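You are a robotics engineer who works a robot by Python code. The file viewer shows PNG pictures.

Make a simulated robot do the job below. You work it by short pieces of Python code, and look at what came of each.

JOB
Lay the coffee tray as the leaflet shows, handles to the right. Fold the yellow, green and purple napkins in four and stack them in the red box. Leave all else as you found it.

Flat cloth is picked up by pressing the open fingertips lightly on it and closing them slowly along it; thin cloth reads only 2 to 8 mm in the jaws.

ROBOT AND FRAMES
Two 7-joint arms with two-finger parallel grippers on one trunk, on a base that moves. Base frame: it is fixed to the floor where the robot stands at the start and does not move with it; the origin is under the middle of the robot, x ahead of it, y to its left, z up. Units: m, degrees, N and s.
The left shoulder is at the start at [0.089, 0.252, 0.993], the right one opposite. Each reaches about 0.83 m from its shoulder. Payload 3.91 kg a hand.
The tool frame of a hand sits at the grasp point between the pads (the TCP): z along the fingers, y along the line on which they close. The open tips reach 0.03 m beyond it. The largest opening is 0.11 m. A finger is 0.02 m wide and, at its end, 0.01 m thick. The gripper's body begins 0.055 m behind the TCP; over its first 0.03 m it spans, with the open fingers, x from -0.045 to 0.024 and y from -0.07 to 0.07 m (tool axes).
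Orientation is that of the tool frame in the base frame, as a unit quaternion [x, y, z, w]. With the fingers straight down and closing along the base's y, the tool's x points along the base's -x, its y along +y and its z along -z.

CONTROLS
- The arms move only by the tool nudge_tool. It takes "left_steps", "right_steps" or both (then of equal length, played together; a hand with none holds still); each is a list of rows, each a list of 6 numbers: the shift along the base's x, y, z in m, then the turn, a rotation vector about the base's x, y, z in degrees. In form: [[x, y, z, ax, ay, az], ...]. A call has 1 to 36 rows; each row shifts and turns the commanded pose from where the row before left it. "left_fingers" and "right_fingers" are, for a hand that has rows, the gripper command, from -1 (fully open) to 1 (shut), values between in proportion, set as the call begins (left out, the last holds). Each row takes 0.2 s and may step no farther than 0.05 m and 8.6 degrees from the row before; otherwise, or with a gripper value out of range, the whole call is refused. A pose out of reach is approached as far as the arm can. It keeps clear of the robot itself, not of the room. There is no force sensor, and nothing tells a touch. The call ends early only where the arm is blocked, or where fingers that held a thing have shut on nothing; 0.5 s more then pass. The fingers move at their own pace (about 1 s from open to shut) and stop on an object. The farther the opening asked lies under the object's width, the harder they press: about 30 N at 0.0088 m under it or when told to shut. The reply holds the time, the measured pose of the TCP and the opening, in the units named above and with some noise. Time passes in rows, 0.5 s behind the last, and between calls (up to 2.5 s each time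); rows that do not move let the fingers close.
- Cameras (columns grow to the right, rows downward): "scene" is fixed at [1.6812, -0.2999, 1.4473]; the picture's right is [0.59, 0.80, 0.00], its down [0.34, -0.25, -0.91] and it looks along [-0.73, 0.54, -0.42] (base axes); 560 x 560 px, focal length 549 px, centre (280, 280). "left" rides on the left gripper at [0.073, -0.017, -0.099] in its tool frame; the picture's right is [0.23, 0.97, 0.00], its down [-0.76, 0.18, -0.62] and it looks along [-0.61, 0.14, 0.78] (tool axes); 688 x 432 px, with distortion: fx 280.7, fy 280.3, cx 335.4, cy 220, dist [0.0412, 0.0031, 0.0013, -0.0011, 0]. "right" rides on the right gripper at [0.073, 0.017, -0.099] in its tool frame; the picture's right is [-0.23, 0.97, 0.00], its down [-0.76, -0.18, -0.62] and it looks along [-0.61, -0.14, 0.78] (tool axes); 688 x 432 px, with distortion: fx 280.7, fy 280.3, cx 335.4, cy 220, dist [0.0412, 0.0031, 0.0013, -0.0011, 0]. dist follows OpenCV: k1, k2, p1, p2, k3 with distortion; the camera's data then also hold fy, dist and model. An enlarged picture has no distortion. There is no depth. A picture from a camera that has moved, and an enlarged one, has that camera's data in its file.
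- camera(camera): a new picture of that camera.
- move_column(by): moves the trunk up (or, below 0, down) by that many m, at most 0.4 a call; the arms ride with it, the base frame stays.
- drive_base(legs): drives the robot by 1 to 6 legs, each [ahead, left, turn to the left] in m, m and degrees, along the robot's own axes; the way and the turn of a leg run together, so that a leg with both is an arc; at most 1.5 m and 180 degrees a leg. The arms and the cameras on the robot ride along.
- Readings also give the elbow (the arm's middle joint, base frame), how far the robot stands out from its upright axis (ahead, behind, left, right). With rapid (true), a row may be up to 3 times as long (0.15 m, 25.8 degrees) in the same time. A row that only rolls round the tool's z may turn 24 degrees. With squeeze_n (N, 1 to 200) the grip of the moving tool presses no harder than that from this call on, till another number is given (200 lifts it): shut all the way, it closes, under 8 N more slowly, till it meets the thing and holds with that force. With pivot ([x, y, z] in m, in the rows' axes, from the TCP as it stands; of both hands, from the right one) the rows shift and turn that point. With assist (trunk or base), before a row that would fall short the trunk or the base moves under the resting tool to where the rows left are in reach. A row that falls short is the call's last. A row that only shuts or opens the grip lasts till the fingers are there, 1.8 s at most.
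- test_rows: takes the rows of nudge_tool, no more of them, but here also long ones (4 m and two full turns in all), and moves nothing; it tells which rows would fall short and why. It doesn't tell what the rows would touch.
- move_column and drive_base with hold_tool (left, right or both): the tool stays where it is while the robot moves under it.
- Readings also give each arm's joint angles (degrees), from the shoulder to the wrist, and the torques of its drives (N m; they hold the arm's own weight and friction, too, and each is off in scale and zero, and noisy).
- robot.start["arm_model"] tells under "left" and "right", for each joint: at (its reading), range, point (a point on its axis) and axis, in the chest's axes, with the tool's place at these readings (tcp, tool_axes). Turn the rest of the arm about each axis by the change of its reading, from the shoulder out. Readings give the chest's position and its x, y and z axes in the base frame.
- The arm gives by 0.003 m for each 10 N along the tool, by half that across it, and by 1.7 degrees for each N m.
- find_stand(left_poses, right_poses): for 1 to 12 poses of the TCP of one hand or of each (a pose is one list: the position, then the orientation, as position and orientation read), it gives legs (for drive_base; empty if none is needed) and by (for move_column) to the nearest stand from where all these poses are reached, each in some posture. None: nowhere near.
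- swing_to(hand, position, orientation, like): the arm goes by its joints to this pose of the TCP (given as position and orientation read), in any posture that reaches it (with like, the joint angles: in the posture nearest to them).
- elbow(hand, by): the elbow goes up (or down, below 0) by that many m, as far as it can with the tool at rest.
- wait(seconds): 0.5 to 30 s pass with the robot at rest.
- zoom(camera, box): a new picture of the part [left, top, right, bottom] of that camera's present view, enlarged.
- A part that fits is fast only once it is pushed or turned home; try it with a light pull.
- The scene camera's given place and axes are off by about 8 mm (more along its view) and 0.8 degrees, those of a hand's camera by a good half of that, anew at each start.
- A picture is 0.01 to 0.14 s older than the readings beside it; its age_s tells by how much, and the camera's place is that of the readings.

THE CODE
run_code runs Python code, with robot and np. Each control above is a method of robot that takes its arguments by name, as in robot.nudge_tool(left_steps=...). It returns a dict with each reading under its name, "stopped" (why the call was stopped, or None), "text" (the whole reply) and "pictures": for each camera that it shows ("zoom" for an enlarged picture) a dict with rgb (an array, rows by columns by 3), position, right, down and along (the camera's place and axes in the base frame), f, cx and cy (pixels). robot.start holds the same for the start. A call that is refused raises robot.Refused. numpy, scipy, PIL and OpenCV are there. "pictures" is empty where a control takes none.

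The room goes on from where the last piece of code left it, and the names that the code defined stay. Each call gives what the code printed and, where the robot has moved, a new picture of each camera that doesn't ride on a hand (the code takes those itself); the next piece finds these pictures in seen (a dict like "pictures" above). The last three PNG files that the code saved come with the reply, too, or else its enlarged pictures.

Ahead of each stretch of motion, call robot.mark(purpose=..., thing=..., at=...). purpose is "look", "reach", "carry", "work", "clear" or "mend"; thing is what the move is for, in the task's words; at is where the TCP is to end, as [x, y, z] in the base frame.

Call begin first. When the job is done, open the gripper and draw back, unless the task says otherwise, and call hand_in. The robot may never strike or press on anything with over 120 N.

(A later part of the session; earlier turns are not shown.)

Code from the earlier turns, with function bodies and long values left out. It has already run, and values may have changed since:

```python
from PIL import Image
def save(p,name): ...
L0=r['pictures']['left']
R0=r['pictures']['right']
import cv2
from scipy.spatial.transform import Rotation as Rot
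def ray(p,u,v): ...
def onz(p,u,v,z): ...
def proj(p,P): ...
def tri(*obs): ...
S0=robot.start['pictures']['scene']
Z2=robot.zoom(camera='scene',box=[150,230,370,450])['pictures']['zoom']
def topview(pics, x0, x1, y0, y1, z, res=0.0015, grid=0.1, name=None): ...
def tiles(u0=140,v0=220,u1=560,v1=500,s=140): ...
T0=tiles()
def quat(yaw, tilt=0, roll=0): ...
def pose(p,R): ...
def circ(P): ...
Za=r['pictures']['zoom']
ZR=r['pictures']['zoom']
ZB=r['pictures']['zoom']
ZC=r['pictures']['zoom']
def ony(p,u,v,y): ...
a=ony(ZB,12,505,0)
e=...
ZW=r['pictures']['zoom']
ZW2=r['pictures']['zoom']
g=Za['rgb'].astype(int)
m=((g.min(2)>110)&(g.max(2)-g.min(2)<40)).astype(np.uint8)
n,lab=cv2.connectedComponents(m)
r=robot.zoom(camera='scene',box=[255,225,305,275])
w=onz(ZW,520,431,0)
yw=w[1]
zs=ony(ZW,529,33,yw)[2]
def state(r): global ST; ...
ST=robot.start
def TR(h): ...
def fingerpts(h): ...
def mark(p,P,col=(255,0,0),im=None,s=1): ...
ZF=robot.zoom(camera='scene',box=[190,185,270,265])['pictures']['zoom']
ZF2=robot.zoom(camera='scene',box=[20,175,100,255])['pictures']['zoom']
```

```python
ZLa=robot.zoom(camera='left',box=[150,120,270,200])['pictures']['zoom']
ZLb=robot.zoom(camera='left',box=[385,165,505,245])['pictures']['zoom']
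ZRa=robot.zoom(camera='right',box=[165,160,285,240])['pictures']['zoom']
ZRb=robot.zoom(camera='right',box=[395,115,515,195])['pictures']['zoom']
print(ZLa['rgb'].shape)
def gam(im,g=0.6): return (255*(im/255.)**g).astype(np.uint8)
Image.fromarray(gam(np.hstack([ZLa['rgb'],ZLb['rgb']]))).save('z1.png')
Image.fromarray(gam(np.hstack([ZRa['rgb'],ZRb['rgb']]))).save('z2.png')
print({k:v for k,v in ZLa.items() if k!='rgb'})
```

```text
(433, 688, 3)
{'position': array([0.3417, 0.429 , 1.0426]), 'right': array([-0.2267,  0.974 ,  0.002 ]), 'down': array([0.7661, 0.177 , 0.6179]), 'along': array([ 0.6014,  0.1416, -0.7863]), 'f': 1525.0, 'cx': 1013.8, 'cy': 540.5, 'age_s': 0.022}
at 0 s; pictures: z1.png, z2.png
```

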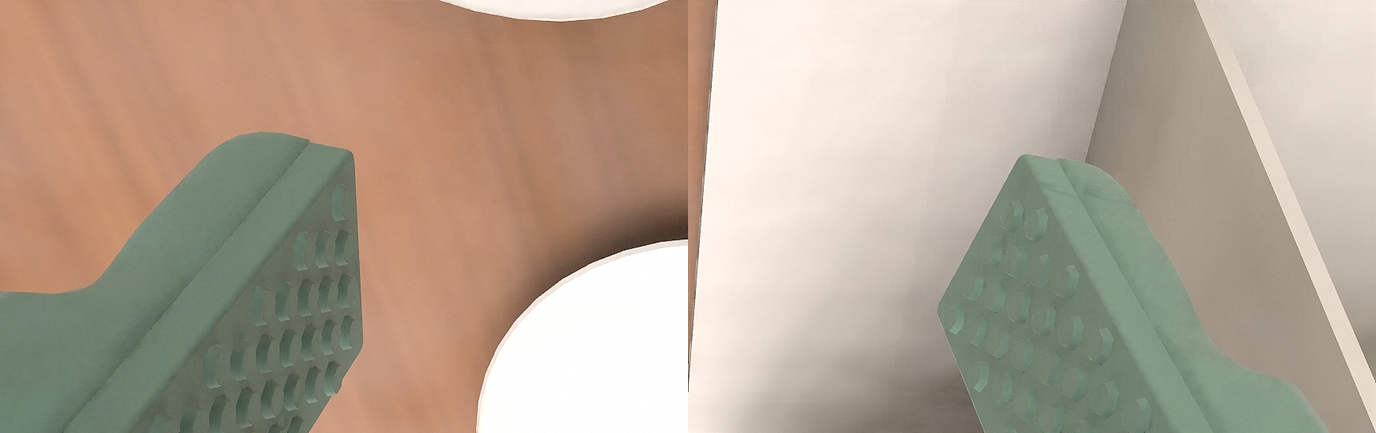

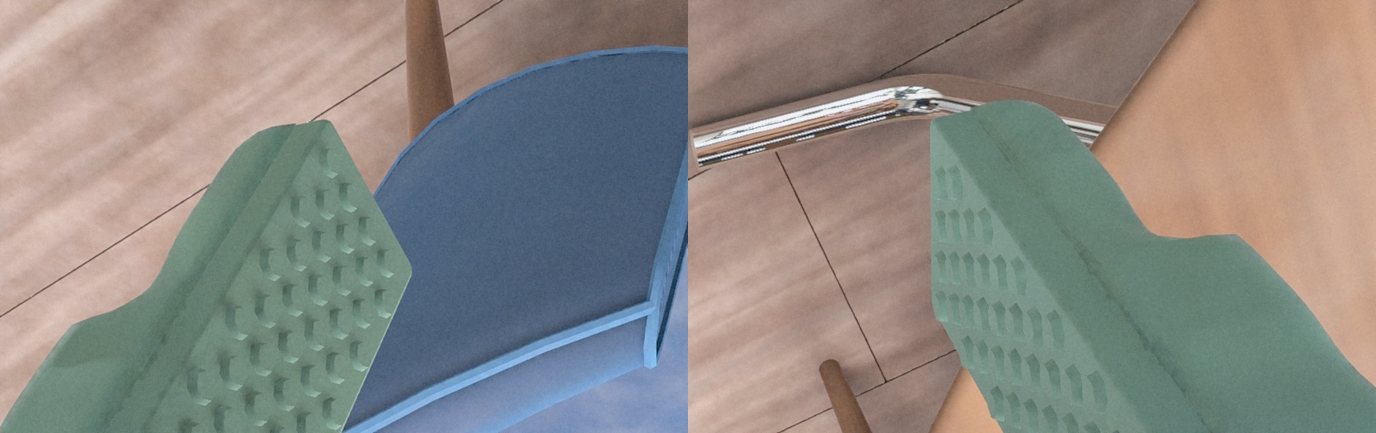

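```python
from scipy.optimize import least_squares
CAL={'scene':np.zeros(6),'left':np.zeros(6),'right':np.zeros(6)}
def corr(p,c,dp=None):
    q=dict(p); M=np.stack([p['right'],p['down'],p['along']],1)
    U,_,Vt=np.linalg.svd(M); M=U@Vt
    q['position']=np.array(p['position'])+M@c[:3]+(0 if dp is None else dp)
    M=M@Rot.from_rotvec(c[3:]).as_matrix()
    q['right'],q['down'],q['along']=M[:,0],M[:,1],M[:,2]
    return q
def rays(p,uv):
    uv=np.atleast_2d(np.array(uv,float)); fx=p['f']; fy=p.get('fy',fx)
    if p.get('dist') is not None:
        K=np.array([[fx,0,p['cx']],[0,fy,p['cy']],[0,0,1]])
        xy=cv2.undistortPoints(uv[:,None,:].copy(),K,np.array(p['dist']))[:,0]
    else: xy=np.c_[(uv[:,0]-p['cx'])/fx,(uv[:,1]-p['cy'])/fy]
    return np.array(p['along'])+xy[:,:1]*np.array(p['right'])+xy[:,1:]*np.array(p['down'])
def onzs(p,uv,z):
    d=rays(p,uv); o=np.array(p['position']); return o+d*((z-o[2])/d[:,2:3])
def blob(p,u,v,lo=110,sat=40,n=40):
    g=p['rgb'].astype(int)
    m=((g.min(2)>lo)&(g.max(2)-g.min(2)<sat)).astype(np.uint8)
    m=cv2.morphologyEx(m,cv2.MORPH_OPEN,np.ones((3,3),np.uint8))
    _,lab=cv2.connectedComponents(m)
    mm=(lab==lab[int(v),int(u)]).astype(np.uint8)
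    c=max(cv2.findContours(mm,cv2.RETR_EXTERNAL,cv2.CHAIN_APPROX_NONE)[0],key=len)[:,0].astype(float)
    cen=c.mean(0); h,w=m.shape
    ok=(c[:,0]>2)&(c[:,0]<w-3)&(c[:,1]>2)&(c[:,1]<h-3); c=c[ok]
    d=c-cen; c=c+0.5*d/np.linalg.norm(d,axis=1,keepdims=True)
    return c[np.linspace(0,len(c)-1,n).astype(int)]
pL,RL=TR('left'); pR,RR=TR('right')
circs=[('scene',Za,'c',blob(Za,400,290)),('scene',Za,'a',blob(Za,143,212)),('scene',Za,'b',blob(Za,384,88)),
 ('left',L0,'c',blob(L0,285,203,170)),('left',L0,'a',blob(L0,235,60,170)),('left',L0,'b',blob(L0,470,50,150,50)),
 ('right',R0,'a',blob(R0,640,90,150,50)),('right',R0,'c',blob(R0,640,185,150,50))]
for cam,p,k,c in circs: print(cam,k,circ(onzs(p,c,0.77)))
tips=[('left',ZLa,(355,150),(.01,-.055,.03)),('left',ZLa,(364,350),(-.01,-.055,.03)),('left',ZLb,(334,151),(.01,.055,.03)),('left',ZLb,(248,309),(-.01,.055,.03)),
('right',ZRa,(327,118),(.01,-.055,.03)),('right',ZRa,(413,271),(-.01,-.055,.03)),('right',ZRb,(242,118),(.01,.055,.03)),('right',ZRb,(245,312),(-.01,.055,.03))]
scr={'left':[(67,332),(207,342),(474,371),(570,384)],'right':[(107,330),(188,317),(408,286),(516,272)]}
stips=[('left',ZF,(173,417),(-.01,-.055,.03)),('left',ZF,(410,360),(-.01,.055,.03)),('left',ZF,(383,345),(.01,.055,.03)),
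('right',ZF2,(145,447),(-.01,-.055,.03)),('right',ZF2,(464,383),(-.01,.055,.03)),('right',ZF2,(445,368),(.01,.055,.03))]
HP={'left':(pL,RL),'right':(pR,RR)}
def unpack(x):
    return dict(scene=x[0:6],left=x[6:12],right=x[12:18]),dict(scene=np.zeros(3),left=x[18:21],right=x[21:24]),dict(a=x[24:26],b=x[26:28],c=x[28:30]),x[30],x[31],x[32:36],x[36],x[37:41],x[41:44]
def res(x):
    C,D,cen,zr,rr,s,zt,lf,tp=unpack(x); out=[]
    out+=list(C['scene']/np.array([.005,.005,.009,.009,.009,.009]))
    for h in('left','right'): out+=list(C[h]/np.array([.003,.003,.005,.005,.005,.005]))+list(D[h]/.002)
    out+=list(tp/0.0007)
    for cam,p,k,c in circs:
        P=onzs(corr(p,C[cam],D[cam]),c,zr); out+=list((np.linalg.norm(P[:,:2]-cen[k],axis=1)-rr)/0.0015)
    for h,p,uv,t in tips:
        t=np.array(t)+tp*np.array([np.sign(t[0]),np.sign(t[1]),1])
        out+=list((proj(corr(p,C[h]),HP[h][0]+HP[h][1].apply(t))[0]-uv)/4)
    for h,p in (('left',L0),('right',R0)):
        for uv,y in zip(scr[h],(-s[1],-s[0],s[0],s[1])):
            out+=list((proj(corr(p,C[h]),HP[h][0]+HP[h][1].apply([s[2],y,s[3]]))[0]-uv)/1.5)
    for h,p,uv,t in stips:
        out+=list((proj(corr(p,C['scene']),HP[h][0]+D[h]+HP[h][1].apply(t))[0]-uv)/3)
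    for P,a,b in (((lf[0],lf[1],zt+.003),(270,146),(388,141)),((lf[2],lf[3],zt+.003),(402,190),(379,266))):
        out+=list((proj(corr(Z2,C['scene']),P)[0]-a)/2)+list((proj(corr(L0,C['left'],D['left']),P)[0]-b)/1.5)
    return np.array(out)
x0=np.r_[np.zeros(24),.41,.37,.36,.54,.55,.42,.77,.055,.028,.05,.012,-.06,.75,.45,.52,.64,.57,0,0,0]
sol=least_squares(res,x0,x_scale=0.01)
C,D,cen,zr,rr,s,zt,lf,tp=unpack(sol.x)
sd=np.sqrt(np.diag(np.linalg.inv(sol.jac.T@sol.jac)))
np.set_printoptions(precision=4,suppress=True,linewidth=150)
print(C,D,cen,zr,rr,s,zt,lf,tp,sol.cost,sd[[30,31,36]])
print(res(sol.x)[-52:].round(1))
```

```text
scene c (array([0.57184575, 0.41269983]), np.float64(0.05493161035733566), np.float64(0.00035685965280711214))
scene a (array([0.43171035, 0.35826298]), np.float64(0.05475444550380667), np.float64(0.0003167663072903891))
scene b (array([0.37778131, 0.53107982]), np.float64(0.05460886008979754), np.float64(0.00034581490700091074))
left c (array([0.54503284, 0.41551398]), np.float64(0.057054163108251205), np.float64(0.0003604697150370279))
left a (array([0.39692143, 0.35792679]), np.float64(0.057205685487167396), np.float64(0.00023572881474396762))
left b (array([0.33666789, 0.54041021]), np.float64(0.05748976970878285), np.float64(0.0002633125598428066))
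right a (array([0.39112278, 0.36171541]), np.float64(0.05612032173977376), np.float64(0.0005570833526290553))
right c (array([0.53618502, 0.4173249 ]), np.float64(0.056631503809283286), np.float64(0.0006173528446908992))
{'scene': array([-0.0056, -0.005 ,  0.0034,  0.0058, -0.0054,  0.002 ]), 'left': array([ 0.0022, -0.0061,  0.0077, -0.0042, -0.0015,  0.0078]), 'right': array([ 0.0048,  0.0021, -0.0018, -0.0004, -0.0043, -0.004 ])} {'scene': array([0., 0., 0.]), 'left': array([-0.001 ,  0.0003,  0.0011]), 'right': array([ 0.002 ,  0.0001, -0.0017])} {'a': array([0.3936, 0.3636]), 'b': array([0.3371, 0.5405]), 'c': array([0.538 , 0.4185])} 0.7699841237755084 0.055903705418136836 [ 0.0257  0.0468  0.022  -0.0632] 0.7544158823424174 [0.441  0.5111 0.6227 0.5617] [-0.0002  0.0005 -0.0004] 37.19535137579636 [0.0017 0.0002 0.0023]
[-0.1 -0.8 -0.1 -0.8  0.3  0.7 -0.3  1.   0.5 -0.1  0.5  0.2 -0.2  0.1 -0.3 -0.5  0.1 -0.6  0.2  0.1  0.1  0.2 -0.4  0.3 -0.2 -0.2 -0.3  0.1 -0.1
  0.1  0.3  0.2  0.7 -0.1 -0.2 -0.3 -0.   0.2  1.2  0.1 -0.8 -0.4 -0.6 -0.1 -0.  -0.2 -0.   0.1 -0.1  0.3  0.2  0. ]
at 0 s; pictures: none, as the robot has not moved
```

```python
CAL=dict(C); ZT=0.754
def cs(p): return corr(p,CAL['scene'])
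def cam(h):
    r=robot.camera(camera=h); return corr(r['pictures'][h],CAL[h])
def zoom(h,box):
    r=robot.zoom(camera=h,box=[float(b) for b in box]); return corr(r['pictures']['zoom'],CAL[h])
W=cs(ZW);W2=cs(ZW2)
a=onz(W,490,425,0);b=onz(W,558,438,0);print(a,b)
# skirting top line
for z in (0.09,0.1,0.11,0.12): print(z,onz(W,0,284,z),onz(W,80,296,z),onz(W,495,384,z),onz(W,558,396,z))
for z in (0.7,0.8,0.9): print(z,onz(W2,78,232,z),onz(W,452,96,z),onz(W,529,33,z),onz(W2,160,207,z))
Rc=corr(ZR,CAL['right'],D['right'])
print('A',[onz(Rc,u,v,0).round(3) for u,v in [(351,45),(146,95),(410,266),(395,222),(531,178),(457,312),(478,92)]])
print(tri((Rc,245,254),(cs(ZC),160,154)))
print(circ([onz(cs(S0),u,v,ZT) for u,v in e]))
topview([cs(p) for p in [S0]+T0],0.15,1.35,0.05,1.3,ZT,res=0.0012,name='top.png');
r=robot.camera(camera='right'); Image.fromarray(cv2.resize(gam(r['pictures']['right']['rgb'],.8),None,fx=2,fy=2,interpolation=cv2.INTER_CUBIC)).save('r.png')
```

```text
[0.0466 2.9422 0.    ] [ 0.1649  2.9921 -0.    ]
0.09 [-1.0048  2.5772  0.09  ] [-0.8329  2.6655  0.09  ] [0.0399 2.9412 0.09  ] [0.1502 2.9839 0.09  ]
0.1 [-0.9851  2.556   0.1   ] [-0.8145  2.6437  0.1   ] [0.0519 2.9174 0.1   ] [0.1614 2.9598 0.1   ]
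0.11 [-0.9654  2.5349  0.11  ] [-0.796   2.6218  0.11  ] [0.0639 2.8935 0.11  ] [0.1726 2.9356 0.11  ]
0.12 [-0.9457  2.5137  0.12  ] [-0.7776  2.6     0.12  ] [0.0759 2.8697 0.12  ] [0.1838 2.9115 0.12  ]
0.7 [-1.4795  2.2033  0.7   ] [-0.0441  2.7272  0.7   ] [-0.2753  3.3995  0.7   ] [-1.7163  2.8484  0.7   ]
0.8 [-1.0593  1.8695  0.8   ] [0.1848 2.3236 0.8   ] [-0.0156  2.9063  0.8   ] [-1.2646  2.4287  0.8   ]
0.9 [-0.6392  1.5358  0.9   ] [0.4137 1.92   0.9   ] [0.2441 2.4132 0.9   ] [-0.8128  2.009   0.9   ]
A [array([ 0.607, -0.044,  0.   ]), array([ 0.613, -0.452,  0.   ]), array([ 1.148, -0.025,  0.   ]), array([ 1.015, -0.037,  0.   ]), array([0.967, 0.265, 0.   ]), array([1.323, 0.065, 0.   ]), array([0.749, 0.174, 0.   ])]
(array([ 0.5878, -0.1537,  0.6139]), [0.002083462742636721, 0.0020834627426366543])
(array([0.7258, 0.6622]), np.float64(0.5640147960180493), np.float64(0.0038865879592383345))
at 0 s; pictures: top.png, r.png
```

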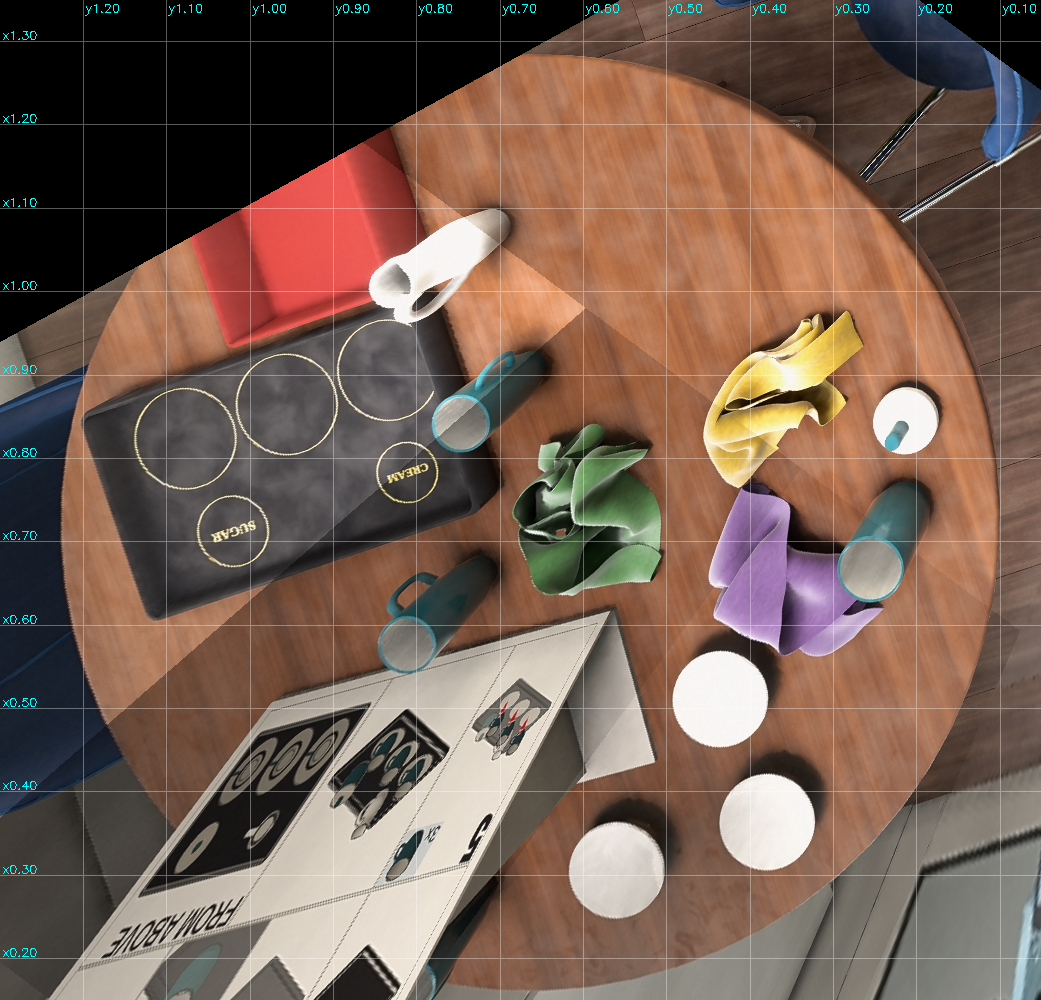

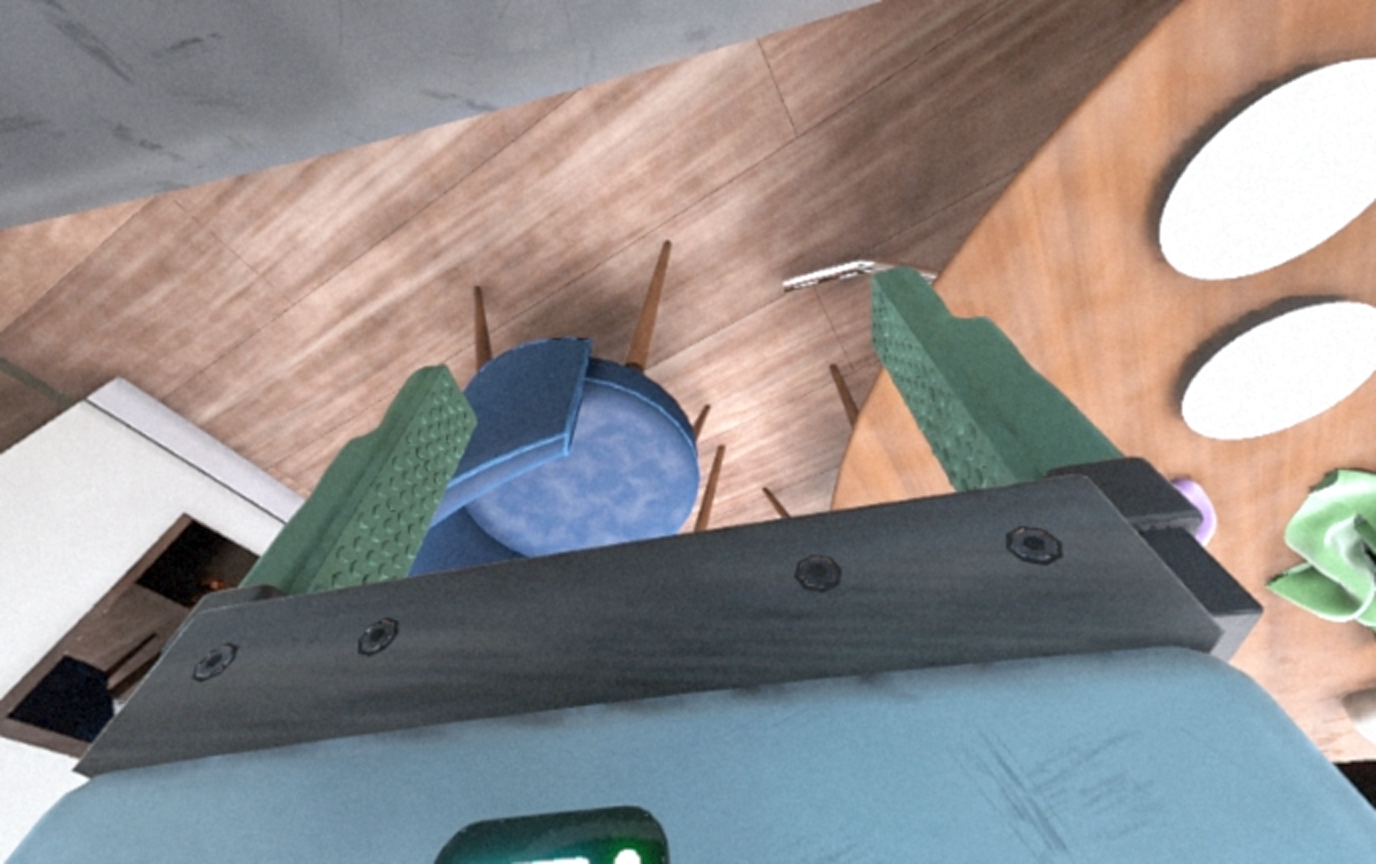

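```python
from scipy.interpolate import PchipInterpolator
from scipy.spatial.transform import Slerp
AM=robot.start['arm_model']
def fk(h,q):
    m=AM[h]; R=np.eye(3); t=np.zeros(3); pts=[];axs=[]
    for i in range(7):
        a=np.array(m['axis'][i]);a=a/np.linalg.norm(a); p=np.array(m['point'][i])
        pts.append(R@p+t); axs.append(R@a)
        th=np.radians(q[i]-m['at'][i]); K=np.array([[0,-a[2],a[1]],[a[2],0,-a[0]],[-a[1],a[0],0]])
        Ri=np.eye(3)+np.sin(th)*K+(1-np.cos(th))*K@K
        t=t+R@(p-Ri@p); R=R@Ri
    return R@np.array(m['tcp'])+t, R@np.array(m['tool_axes']).T, np.array(pts),np.array(axs)
def chest_of(base,rel=None):
    c0,M0=rel if rel is not None else CHREL
    Rz=Rot.from_euler('z',base[2],degrees=True).as_matrix()
    return Rz@c0+np.array([base[0],base[1],0]),Rz@M0
CHREL=(np.array(robot.start['chest position']),np.array(robot.start['chest axes']).T)
def ik(h,p,R,base,q0,rel=None,it=150):
    c,M=chest_of(base,rel); pt=M.T@(np.array(p)-c); Rt=M.T@R.as_matrix(); q=np.array(q0,float)
    lim=np.array(AM[h]['range']); 
    for k in range(it):
        P,Rm,pts,axs=fk(h,q)
        e=np.r_[pt-P,0.2*Rot.from_matrix(Rt@Rm.T).as_rotvec()]
        if np.linalg.norm(e)<3e-4: break
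        J=np.vstack([np.cross(axs,P-pts).T,0.2*axs.T])
        w=np.where(((q<lim[:,0]+4)|(q>lim[:,1]-4)),0.2,1)
        dq=np.degrees(w*(J.T@np.linalg.solve((J*w)@J.T+4e-4*np.eye(6),e)))
        q=np.clip(q+dq*min(1,10/np.abs(dq).max()),lim[:,0]+2,lim[:,1]-2)
    return q,float(np.linalg.norm(e)),M@pts[3]+c
print(fk('left',ST['left_joint angles'])[0], CHREL)
def upd(r):
    global ST
    ST=r; return r
def base(): return np.array(ST['robot x, y, heading'],float)
def leg(b0,b1):
    d=Rot.from_euler('z',-b0[2],degrees=True).apply([b1[0]-b0[0],b1[1]-b0[1],0])
    th=(b1[2]-b0[2]+180)%360-180; t=np.radians(th)
    d=Rot.from_euler('z',-t/2).apply(d)*(1 if abs(t)<1e-4 else (t/2)/np.sin(t/2))
    return [round(float(d[0]),4),round(float(d[1]),4),round(float(th),2)]
def legpath(b0,l,n=10):
    out=[]
    for s in np.linspace(0,1,n+1):
        t=np.radians(l[2])*s
        d=Rot.from_euler('z',np.radians(b0[2])+t/2).apply([l[0]*s,l[1]*s,0])*(1 if abs(t)<1e-4 else np.sin(t/2)/(t/2))
        out.append([b0[0]+d[0],b0[1]+d[1],b0[2]+l[2]*s])
    return np.array(out)
def sample(p0,R0,wps,v=0.044,w=7.8,ease=True,n=None):
    # wps: list of (pos,Rot or None[,speed]) ; smooth curve through them
    P=[np.array(p0,float)];Rs=[R0];T=[0]
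    for wp in wps:
        p=np.array(wp[0],float); R=wp[1] if len(wp)>1 and wp[1] is not None else Rs[-1]
        vv=wp[2] if len(wp)>2 else v
        dt=max(np.linalg.norm(p-P[-1])/vv,np.degrees((R*Rs[-1].inv()).magnitude())/w,1e-3)
        P.append(p);Rs.append(R);T.append(T[-1]+dt)
    T=np.array(T); f=PchipInterpolator(T,np.array(P)); sl=Slerp(T,Rot.concatenate(Rs))
    tt=np.linspace(0,T[-1],400); pp=f(tt); rr=sl(np.clip(tt,0,T[-1]))
    ds=np.maximum(np.maximum(np.linalg.norm(np.diff(pp,axis=0),axis=1)/0.048,np.degrees((rr[1:]*rr[:-1].inv()).magnitude())/8.3),np.diff(tt))
    s=np.r_[0,np.cumsum(ds)]; L=s[-1]
    if n is None: n=max(1,int(np.ceil(L+(1 if ease and L>1.5 else 0))))
    wts=np.ones(n)
    if ease and n>=3: wts[0]=wts[-1]=0.5
    ss=np.cumsum(wts)/wts.sum()*L
    ti=np.clip(np.interp(ss,s,tt),0,T[-1])
    return f(ti),sl(ti)
def torows(p0,R0,ps,Rs):
    rows=[];p=np.array(p0);R=R0
    for i in range(len(ps)):
        rows.append([float(a) for a in np.r_[ps[i]-p,(Rs[i]*R.inv()).as_rotvec(degrees=True)]]); p=ps[i];R=Rs[i]
    return rows
CMD={}
def cur(h):
    p,R=TR(h)
    if h in CMD and np.linalg.norm(CMD[h][0]-p)<CMDTOL and (CMD[h][1]*R.inv()).magnitude()<0.05: return CMD[h]
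    return p,R
CMDTOL=0.008
def fing(g): return float(np.clip(1-2*g/0.11,-1,1))
def show(r=None):
    r=ST if r is None else r
    print('t',r['time_s'],'stopped',r['stopped'],'base',r['robot x, y, heading'],'chest',r['chest position'])
    for h in('left','right'):
        R=Rot.from_quat(r[h+'_orientation']).as_matrix()
        print(' ',h,r[h+'_position'],'yaw %.1f tilt %.1f'%(np.degrees(np.arctan2(R[1,1],R[0,1]))-90,np.degrees(np.arccos(-R[2,2]))),'gap',r[h+'_finger_gap'],'q',r[h+'_joint angles'],'elb',r[h+'_elbow'])
def plan(left=None,right=None,**k):
    W={h:w for h,w in(('left',left),('right',right)) if w is not None}
    n=max(len(sample(*cur(h),w,**k)[0]) for h,w in W.items())
    out={};end={}
    for h,w in W.items():
        ps,Rs=sample(*cur(h),w,n=n,**k); out[h+'_steps']=torows(*cur(h),ps,Rs); end[h]=(ps[-1],Rs[-1])
    return out,end,n
def test(left=None,right=None,**k):
    out,end,n=plan(left,right,**k)
    r=robot.test_rows(**{a:b[:36] for a,b in out.items()}); print(n,'rows:',r['text']); return r
def go(left=None,right=None,lg=None,rg=None,sq=None,quiet=False,extra={},**k):
    out,end,n=plan(left,right,**k)
    for i in range(0,n,36):
        a={key:b[i:i+36] for key,b in out.items()}
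        if lg is not None: a['left_fingers']=fing(lg)
        if rg is not None: a['right_fingers']=fing(rg)
        if sq is not None: a['squeeze_n']=sq
        r=upd(robot.nudge_tool(**a,**extra))
        if r['stopped']: 
            print(r['text']); 
            for h in end: CMD.pop(h,None)
            return False
    CMD.update(end)
    if not quiet: show()
    return True
def grip(lg=None,rg=None,sq=None,n=1):
    a={}
    for h,g in(('left',lg),('right',rg)):
        if g is not None: a[h+'_steps']=[[0]*6]*n; a[h+'_fingers']=fing(g)
    if sq is not None: a['squeeze_n']=sq
    r=upd(robot.nudge_tool(**a)); print('gaps',r['left_finger_gap'],r['right_finger_gap'],r['stopped'])
def drive(*bs,**k):
    b=base();ls=[]
    for t in bs: ls.append(leg(b,t)); b=t
    r=upd(robot.drive_base(legs=ls,**k)); CMD.clear(); show(); print('stands out',r['stands out'])
    if r['stopped']: print(r['text'])
def mk(purpose,thing,at): robot.mark(purpose=purpose,thing=thing,at=[float(a) for a in at])
# leaflet top corners
Zl=zoom('scene',[255,170,395,310])
a=np.array([lf[0],lf[1],ZT]);b=np.array([lf[2],lf[3],ZT]); nrm=np.cross(b-a,[0,0,1]); nrm/=np.linalg.norm(nrm)
def onplane(p,u,v,pt,n):
    o,d=ray(p,u,v); return o+d*((pt-o)@n)/(d@n)
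br=onz(Zl,509,359,ZT+.003)
print('leaflet top L',onplane(Zl,42,139,b,nrm),'top R',onplane(Zl,371,23,br,nrm),'bot R',br)
N0=np.array([0.33,0.11,50.])
l=leg(base(),N0); print(l)
for bb in legpath(base(),l,5): print(bb,Rot.from_euler('z',bb[2],degrees=True).apply(pL)[:2]+bb[:2])
qR=ST['right_joint angles']
for nm,p,yw in [('c',(.538,.3975,.787),90),('P1',(1.035,.32,.787),35),('P2',(1.0,.435,.787),45),('P3',(.90,.515,.787),55),('a',(.40,.345,.787),110),('b',(.345,.52,.787),110),('bowl',(.748,.215,.80),50)]:
    q,err,el=ik('right',p,quat(yw,0),N0,qR); print(nm,q.round(),round(err,4),el.round(2))
```

```text
[0.3122 0.4459 0.1519] (array([0.0731, 0.    , 1.0047]), array([[ 0.8078,  0.    ,  0.5894],
       [ 0.    ,  1.    ,  0.    ],
       [-0.5894,  0.    ,  0.8078]]))
leaflet top L [0.481  0.5222 1.0178] top R [0.3709 0.9269 1.0168] bot R [0.5134 0.9666 0.757 ]
[0.3567, -0.0437, 49.8]
[-0.0009  0.0017  0.2   ] [0.412  0.4489]
[ 0.0708 -0.0006 10.16  ] [0.4002 0.5114]
[ 0.1419  0.0096 20.12  ] [0.3778 0.5708]
[ 0.2101  0.0319 30.08  ] [0.3454 0.6255]
[ 0.2735  0.0657 40.04  ] [0.304  0.6737]
[ 0.33  0.11 50.  ] [0.2549 0.714 ]
c [ 121.    9.  -89.  118.  -94.   92. -112.] 0.0 [0.81 0.26 0.97]
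P1 [ 117.   51.  -78.   74.  -97.   93. -143.] 0.0001 [0.91 0.04 0.96]
P2 [ 120.   32.  -81.   56.  -98.   92. -151.] 0.0002 [0.89 0.15 0.97]
P3 [ 121.   20.  -83.   57.  -97.   92. -148.] 0.0002 [0.85 0.21 0.97]
a [ 125.  -12.  -92.  119.  -92.   89. -108.] 0.0003 [0.71 0.33 0.98]
b [ 122.  -21.  -90.   74.  -94.   91. -137.] 0.0902 [0.66 0.34 0.97]
bowl [ 114.   66.  -77.  142.  -92.   95. -103.] 0.0075 [ 0.91 -0.05  0.96]
at 0 s; pictures: 055_zoom.png
```

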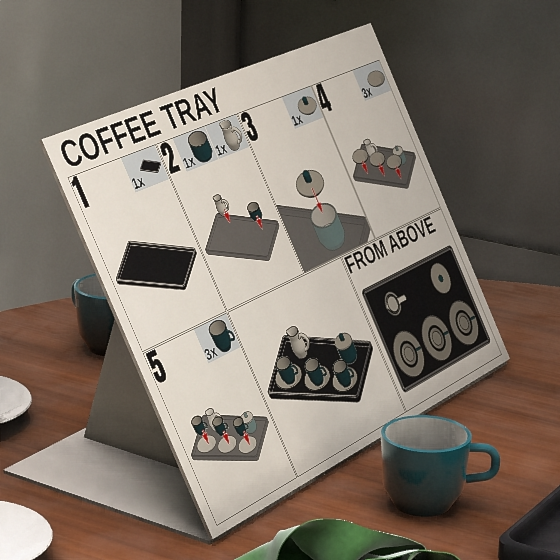

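```python
N0=np.array([0.335,0.125,55.])
for nm,p,yw in [('c',(.538,.3975,.787),90),('P2',(1.01,.48,.787),45),('P3',(.90,.52,.787),55),('a',(.40,.345,.787),110)]:
    q,err,el=ik('right',p,quat(yw,0),N0,qR); print(nm,q.round(),round(err,4),el.round(2))
q,err,el=ik('left',(.322,.525,.787),quat(45,0),N0,ST['left_joint angles']); print('b',q.round(),err,el)
mk('reach','saucer',(.538,.39,.787))
drive(N0)
```

```text
c [ 121.   15.  -88.  125.  -94.   93. -105.] 0.0 [0.83 0.29 0.96]
P2 [ 120.   35.  -80.   54.  -98.   92. -151.] 0.0001 [0.89 0.19 0.97]
P3 [ 120.   32.  -82.   70.  -97.   93. -142.] 0.0 [0.89 0.21 0.96]
a [ 125.  -10.  -92.  125.  -92.   89. -100.] 0.0 [0.71 0.37 0.98]
b [ -3. 133.  29. 142.  93. -54.  73.] 0.053963851176003975 [0.088  0.6169 1.1604]
t 3.0 stopped None base [0.3376, 0.1282, 55.6] chest [0.3802, 0.1867, 1.005]
  left [0.202, 0.7195, 0.9436] yaw 55.9 tilt 0.5 gap 0.1101 q [28.4, 108.5, 20.2, 112.7, 111.7, -93.9, 27.8] elb [-0.054, 0.5529, 1.1041]
  right [0.4817, 0.3876, 1.0215] yaw 56.2 tilt 0.5 gap 0.1101 q [147.5, 4.7, -67.0, 111.5, -60.6, 103.1, -65.6] elb [0.7701, 0.3142, 1.126]
stands out [0.47, 0.32, 0.64, 0.33]
at 3 s; pictures: scene
```

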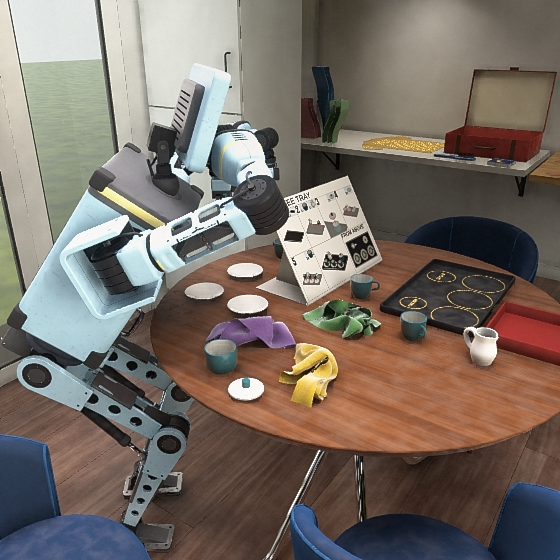

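```python
R1r=robot.camera(camera='right')['pictures']['right']; L1r=robot.camera(camera='left')['pictures']['left']
R1=corr(R1r,CAL['right']);L1=corr(L1r,CAL['left'])
save(R1,'r.png');save(L1,'l.png')
ST1=ST
```

```text
at 3 s; pictures: r.png, l.png
```

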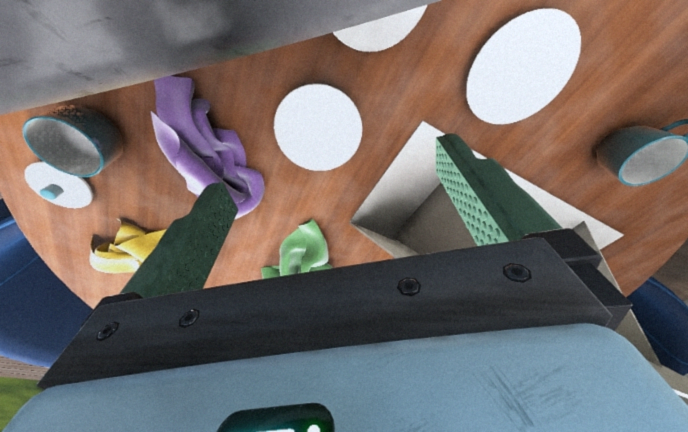

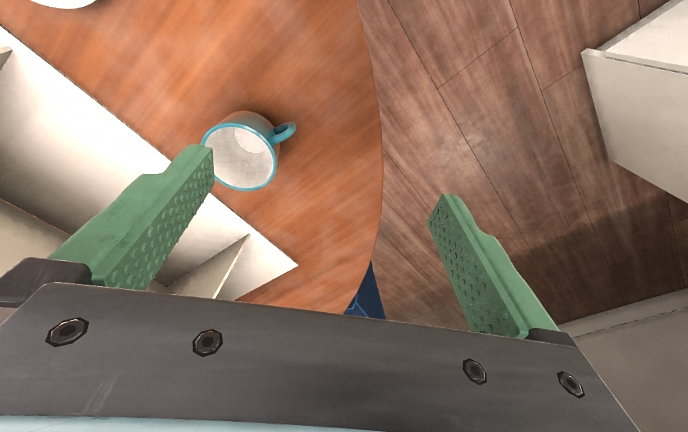

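```python
for k,(u,v) in dict(c=(318,127),b=(525,65),a=(380,25)).items():
    c=blob(R1,u,v,150,50)
    if k=='a': c=c[c[:,1]>38-(c[:,0]-333)*0.3]
    for z in (0.765,0.77): print(k,z,circ(onzs(R1,c,z)))
print('leaflet',tri((R1,423,121),(cs(Z2),270,146)),tri((R1,352,222),(cs(Z2),402,190)),tri((R1,623,235),(L1,297,265)))
print('pillar',[onz(L1,u,v,0).round(2) for u,v in [(583,52),(675,0),(560,322),(688,290),(610,158)]])
ZK=zoom('left',[180,90,320,200]); save(ZK,'z1.png')
ZBo=zoom('right',[0,90,150,220]); save(ZBo,'z2.png')
print(circ([onz(L1,u,v,ZT) for u,v in [(358,0),(373,70),(382,140),(381,210),(368,265),(345,313)]]))
```

```text
c 0.765 (array([0.5399, 0.4179]), np.float64(0.056953270020733415), np.float64(0.00034406202194972786))
c 0.77 (array([0.5383, 0.4168]), np.float64(0.05615697282132247), np.float64(0.00033925148825428666))
b 0.765 (array([0.3341, 0.5419]), np.float64(0.05694815011093938), np.float64(0.0003601752420969639))
b 0.77 (array([0.3353, 0.5391]), np.float64(0.056151924496008324), np.float64(0.0003551394199839739))
a 0.765 (array([0.3921, 0.3619]), np.float64(0.05725732789451661), np.float64(0.0003438474165861834))
a 0.77 (array([0.3926, 0.3616]), np.float64(0.056456779482960726), np.float64(0.0003390398834146895))
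leaflet (array([0.4395, 0.5114, 0.7558]), [0.000729123286836917, 0.0007291232868367348]) (array([0.6208, 0.5634, 0.7567]), [0.00017266321461699405, 0.00017266321461704263]) (array([0.331 , 0.9093, 0.7588]), [8.22530718470266e-05, 8.225307184687326e-05])
pillar [array([-0.49,  1.08,  0.  ]), array([-0.69,  1.03,  0.  ]), array([-0.56,  2.71,  0.  ]), array([-1.15,  2.58,  0.  ]), array([-0.64,  1.52,  0.  ])]
(array([0.7424, 0.6555]), np.float64(0.5858852952359388), np.float64(0.0005240071595522518))
at 3 s; pictures: z1.png, z2.png
```

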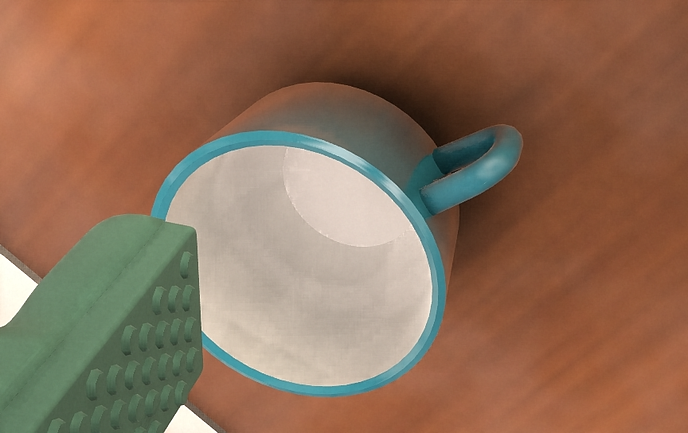

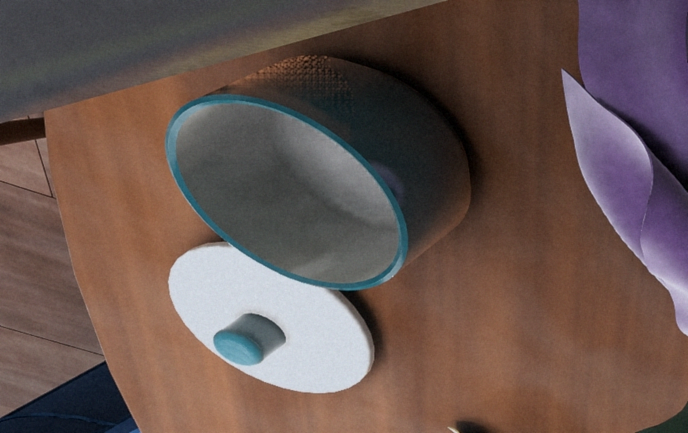

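```python
Zt=zoom('right',[140,20,440,230])
im=topview([R1,Zt],0.3,0.8,0.2,0.65,ZT+0.008,res=0.0006,grid=0.05,name='top.png')
```

```text
at 3 s; pictures: top.png
```

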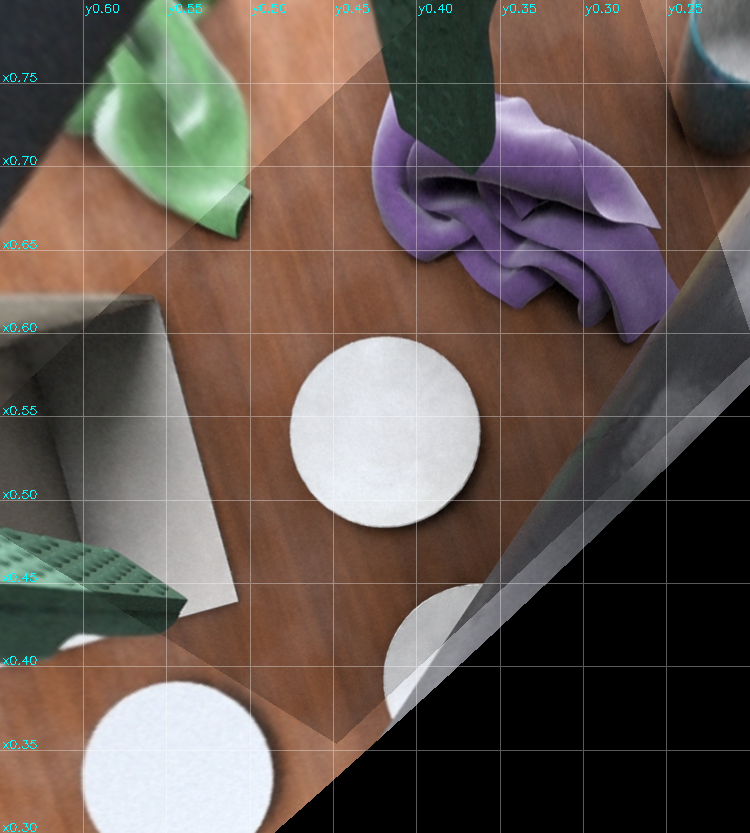

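```python
def dirv(yaw): return np.array([np.cos(np.radians(yaw)),np.sin(np.radians(yaw)),0])
def P3(xy,z): return np.array([xy[0],xy[1],z],float)
UP=np.array([0,0,1.])
cc=np.array([0.538,0.4175,0]); yw=80
tg=P3(cc-0.02*dirv(yw),0.787)
mk('reach','saucer',tg)
wp=[(P3(cc-0.045*dirv(yw),0.825),quat(yw))]
test(right=wp+[(tg,None)])
go(right=wp)
R2r=robot.camera(camera='right')['pictures']['right'];R2=corr(R2r,CAL['right']);save(R2,'r.png')
c=blob(R2,340,170,150,50)
print(circ(onzs(R2,c,0.77)))
Zs=zoom('scene',[200,255,290,345]);Image.fromarray(mark(Zs,fingerpts('right'))).save('z1.png')
```

```text
7 rows: right hand would fall short: row 2, 3, 4, 5, 6, 7 (row 2: the arm would meet the robot's body; short by 0.01 m and 1.0 degrees; another posture of the arm reaches the last pose; with assist the robot looks for a place from which the rows are in reach)
t 3.8 stopped None base [0.3379, 0.1286, 55.7] chest [0.3805, 0.1874, 1.0048]
  left [0.2022, 0.7202, 0.943] yaw 55.9 tilt 0.5 gap 0.1101 q [28.4, 108.5, 20.1, 112.7, 111.7, -93.9, 27.8] elb [-0.054, 0.5529, 1.1041]
  right [0.4957, 0.3847, 0.9655] yaw 62.8 tilt 0.4 gap 0.1101 q [144.2, 8.6, -73.5, 119.2, -65.1, 96.8, -72.0] elb [0.7918, 0.3091, 1.105]
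(array([0.5386, 0.4175]), np.float64(0.05632282527509572), np.float64(0.00037017842654979763))
at 4 s; pictures: scene, r.png, z1.png
```

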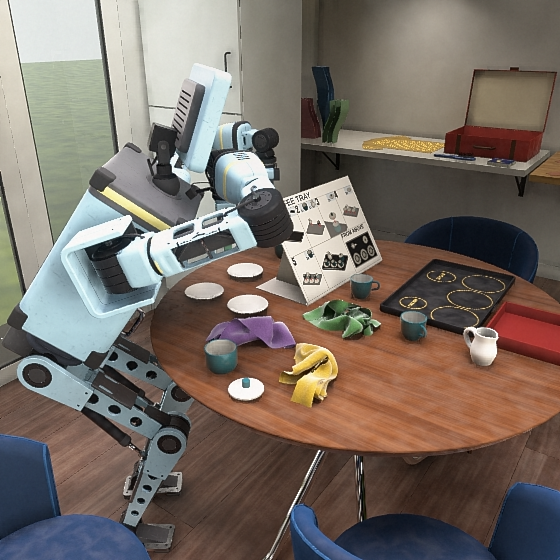

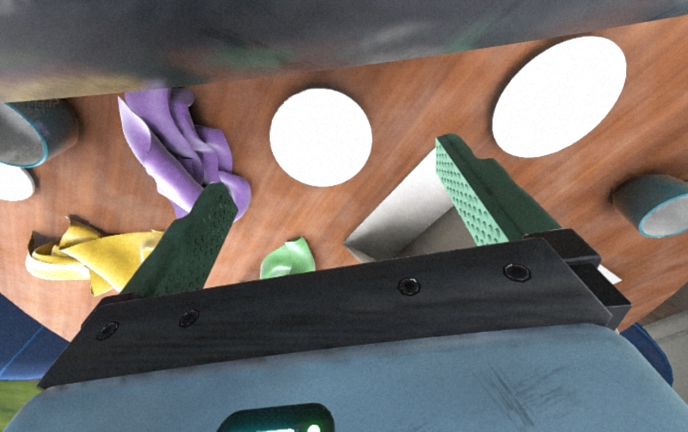

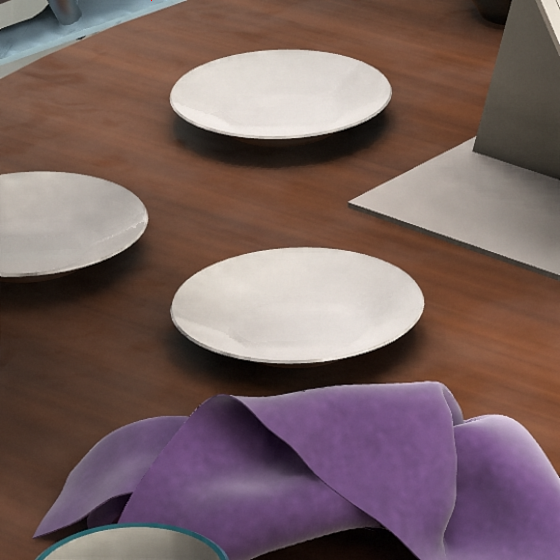

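```python
CMD.clear()
print(ST['text'])
def ok(r): return 'short' not in r['text']
for yw in (40,60,80,100,120,140):
    tg=P3(cc-0.02*dirv(yw),0.787); pre=P3(cc-0.045*dirv(yw),0.825)
    print(yw,end=' '); test(right=[((0.525,0.395,0.94),quat((yw*0.4+63*0.6))),(pre,quat(yw)),(P3(pre,0.795),None),(tg,None)])
```

```text
time_s: 3.8
left_position: [0.2022, 0.7202, 0.943]
left_orientation: [-0.469, 0.883, -0.002, -0.004]
left_finger_gap: 0.1101
left_joint angles: [28.4, 108.5, 20.1, 112.7, 111.7, -93.9, 27.8]
left_joint torques: [7.66, 12.12, 5.6, -1.47, -0.13, 0.01, -0.08]
left_elbow: [-0.054, 0.5529, 1.1041]
right_position: [0.4957, 0.3847, 0.9655]
right_orientation: [-0.521, 0.854, 0.003, -0.001]
right_finger_gap: 0.1101
right_joint angles: [144.2, 8.6, -73.5, 119.2, -65.1, 96.8, -72.0]
right_joint torques: [15.78, 2.29, 7.53, -3.48, 0.28, 0.03, -0.03]
right_elbow: [0.7918, 0.3091, 1.105]
right hand out of reach, approached as far as the arm can: row 2 (row 2: the arm would meet the robot's body; short by 0.004 m and 0.0 degrees)
right joints allow a turn about the tool's z of: [60.0, -50.0]
trunk travel left (down, up): [-0.252, 0.262]
robot x, y, heading: [0.3379, 0.1286, 55.7]
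stands out: [0.48, 0.32, 0.64, 0.35]
chest position: [0.3805, 0.1874, 1.0048]
chest axes: [[0.4522, 0.6695, -0.5893], [-0.8287, 0.5597, 0.0], [0.3298, 0.4884, 0.8079]]
40 7 rows: right hand would fall short: row 2, 3, 4, 5, 6 (row 2: the arm would meet the robot's body; short by 0.022 m and 5.0 degrees; another posture of the arm reaches the last pose; with assist the robot looks for a place from which the rows are in reach)
60 6 rows: right hand would fall short: row 2, 3, 4, 5 (row 2: the arm would meet the robot's body; short by 0.033 m and 1.0 degrees; another posture of the arm reaches the last pose; with assist the robot looks for a place from which the rows are in reach)
80 6 rows: right hand would fall short: row 2, 3, 4, 5 (row 2: the arm would meet the robot's body; short by 0.035 m and 6.0 degrees; another posture of the arm reaches the last pose; with assist the robot looks for a place from which the rows are in reach)
100 8 rows: right hand would fall short: row 3, 4, 5, 6, 7 (row 3: the arm would meet the robot's body; short by 0.018 m and 6.0 degrees; another posture of the arm reaches the last pose; with assist the robot looks for a place from which the rows are in reach)
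120 10 rows: right hand would fall short: row 5, 6, 7, 8, 9 (row 5: the arm would meet the robot's body; short by 0.022 m and 8.0 degrees; another posture of the arm reaches the last pose; with assist the robot looks for a place from which the rows are in reach)
140 13 rows: every row is in reach
at 4 s; pictures: scene
```

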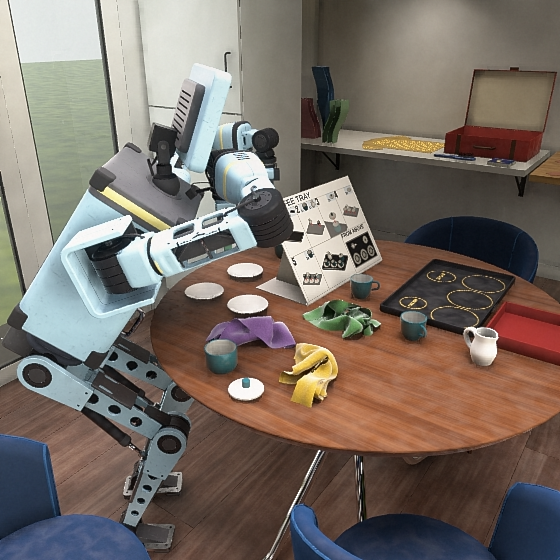

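```python
ca=np.array([0.393,0.3625,0]); cb=np.array([0.336,0.540,0])
for yw in (120,145,170,200,235):
    tg=P3(ca-0.02*dirv(yw),0.787); pre=P3(ca-0.045*dirv(yw),0.825)
    print(yw,end=' '); test(right=[((0.525,0.395,0.94),quat(130)),((0.55,0.39,0.84),quat(145)),(pre,quat(yw)),(P3(pre,0.795),None),(tg,None)])
    print('   ',robot.find_stand(right_poses=[pose(tg,quat(yw)),pose((.91,.52,.787),quat(70))])['text'].replace('\n',' '))
Zq=zoom('scene',[0,100,280,380]); save(Zq,'z1.png')
b=base(); lat=dirv(b[2]+90)
def torobot(P): 
    b=base(); return Rot.from_euler('z',-b[2],degrees=True).apply(np.array(P)-np.array([b[0],b[1],0]))
```

```text
120 18 rows: right hand would fall short: row 15, 16 (row 15: the arm would meet the robot's body; short by 0.046 m and 5.0 degrees; the last pose is in reach with the trunk moved by 0.05 m; with assist the robot looks for a place from which the rows are in reach)
    legs: [[0.0, 0.0, 15.0]] by: 0.1
145 17 rows: right hand would fall short: row 14, 15 (row 14: the arm would meet the robot's body; short by 0.021 m and 0.0 degrees; the last pose is in reach with the trunk moved by 0.05 m; with assist the robot looks for a place from which the rows are in reach)
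    legs: [[0.0, 0.0, 15.0]] by: 0.1
170 17 rows: right hand would fall short: row 14, 15 (row 14: the arm would meet the robot's body; short by 0.006 m and 1.0 degrees; the last pose is in reach with the trunk moved by 0.05 m; with assist the robot looks for a place from which the rows are in reach)
    legs: [[0.0, 0.0, 15.0]] by: 0.0
200 21 rows: right hand would fall short: row 15, 16, 17, 18, 19, 20 (row 15: joint 7 at its end (1 is at the shoulder); short by 0.009 m and 3.0 degrees; another posture of the arm reaches the last pose; with assist the robot looks for a place from which the rows are in reach)
    legs: [[0.0, 0.0, 15.0]] by: 0.0
235 26 rows: right hand would fall short: row 15, 16, 17, 18, 19, 20, 21, 22, 23, 24 (row 15: joint 7 at its end (1 is at the shoulder); short by 0.008 m and 6.0 degrees; another posture of the arm reaches the last pose; with assist the robot looks for a place from which the rows are in reach)
    legs: [[0.0, 0.0, 15.0]] by: 0.0
at 4 s; pictures: scene, z1.png
```

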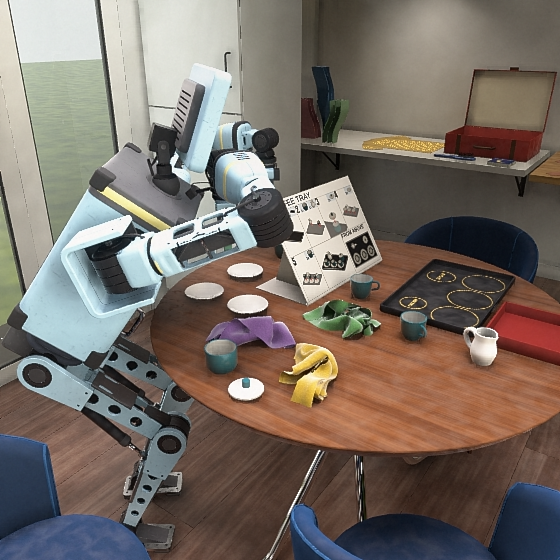

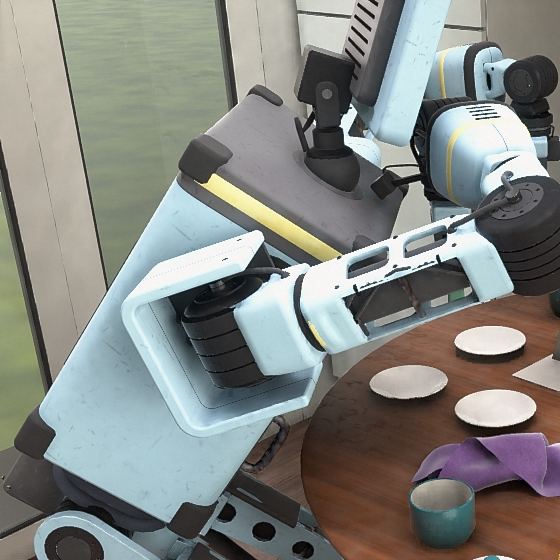

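```python
_go=go
def go(left=None,right=None,force=False,**k):
    kk={a:b for a,b in k.items() if a in('v','w','ease')}
    out,end,n=plan(left,right,**kk)
    if not force:
        r=robot.test_rows(**{a:b[:36] for a,b in out.items()})
        if not ok(r): print('NOT MOVED:',r['text']); raise RuntimeError('path short')
    res_=_go(left,right,**k)
    if 'out of reach' in ST['text'] or not res_:
        print(ST['text']); CMD.clear(); raise RuntimeError('stopped')
    return res_
yw=140
pre=P3(cc-0.045*dirv(yw),0.82)
mk('reach','saucer',P3(cc-0.02*dirv(yw),0.787))
go(right=[((0.535,0.392,0.94),quat(95)),(pre,quat(yw))])
R3r=robot.camera(camera='right')['pictures']['right'];R3=corr(R3r,CAL['right']);save(R3,'r.png')
c=blob(R3,340,170,150,50)
print(circ(onzs(R3,c,0.77)))
Zs=zoom('scene',[200,255,290,345]);Image.fromarray(mark(Zs,fingerpts('right'))).save('z1.png')
```

```text
t 6.4 stopped None base [0.3379, 0.1285, 55.7] chest [0.3803, 0.1873, 1.0058]
  left [0.2022, 0.7201, 0.943] yaw 55.9 tilt 0.5 gap 0.1101 q [28.2, 108.5, 20.1, 112.8, 111.6, -93.8, 27.8] elb [-0.054, 0.5529, 1.1041]
  right [0.5724, 0.3879, 0.8202] yaw -219.8 tilt 0.1 gap 0.1101 q [122.7, 21.6, -83.8, 129.2, -89.3, 95.9, -156.9] elb [0.8558, 0.2721, 0.9789]
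(array([0.5393, 0.4185]), np.float64(0.05488904540471179), np.float64(0.0026468604577369005))
at 6 s; pictures: scene, r.png, z1.png
```

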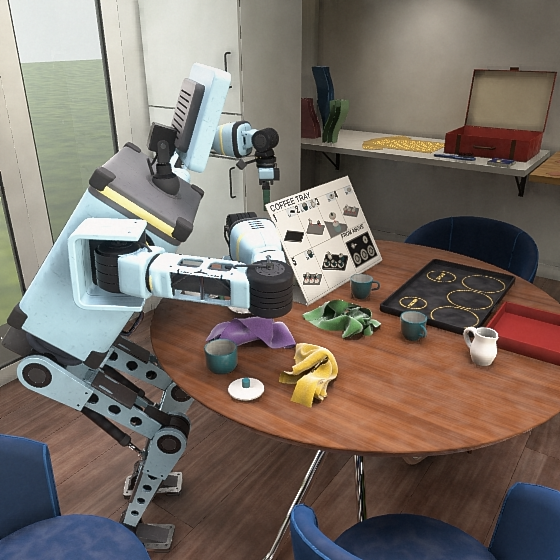

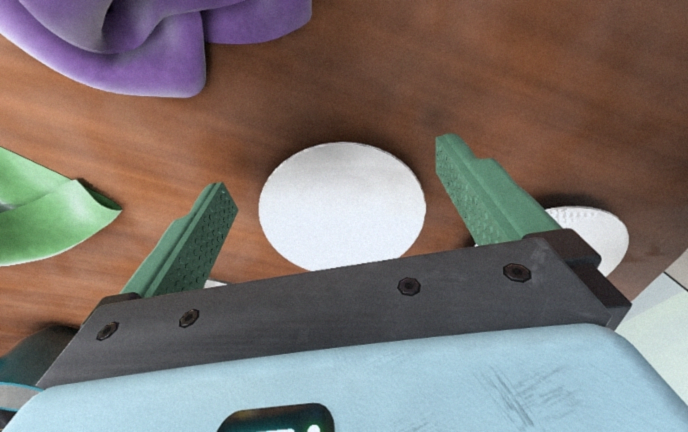

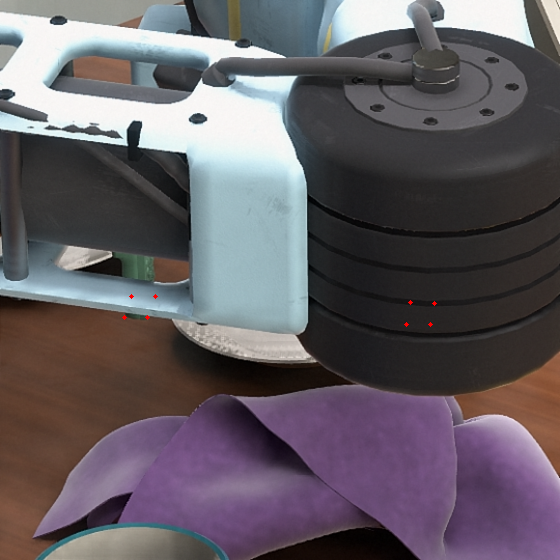

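```python
def rcirc(P,r=None,tol=0.0008):
    P=np.array(P)[:,:2]; best=None; rng=np.random.default_rng(0)
    for i in range(300):
        try: c,rr_,_=circ(P[rng.choice(len(P),3,replace=False)])
        except Exception: continue
        if r is not None and abs(rr_-r)>0.2*r: continue
        inl=np.abs(np.linalg.norm(P-c,axis=1)-rr_)<tol
        if best is None or inl.sum()>best.sum(): best=inl
    return circ(P[best])+(int(best.sum()),)
Zc=zoom('right',[245,125,445,280])
c=blob(Zc,340,250,140,60,n=120)
for z in (0.766,0.768,0.77,0.772): print(z,rcirc(onzs(Zc,c,z),0.056))
save(Zc,'z1.png')
```

```text
0.766 (array([0.5349, 0.423 ]), np.float64(0.05764283361073292), np.float64(0.0002602555929845024), 41)
0.768 (array([0.5358, 0.4217]), np.float64(0.05688474484229989), np.float64(0.00028685867398513303), 42)
0.77 (array([0.5368, 0.4205]), np.float64(0.056143925516243934), np.float64(0.0002831228666061251), 42)
0.772 (array([0.5378, 0.4192]), np.float64(0.0554031061901874), np.float64(0.0002793870592271151), 42)
at 6 s; pictures: z1.png
```

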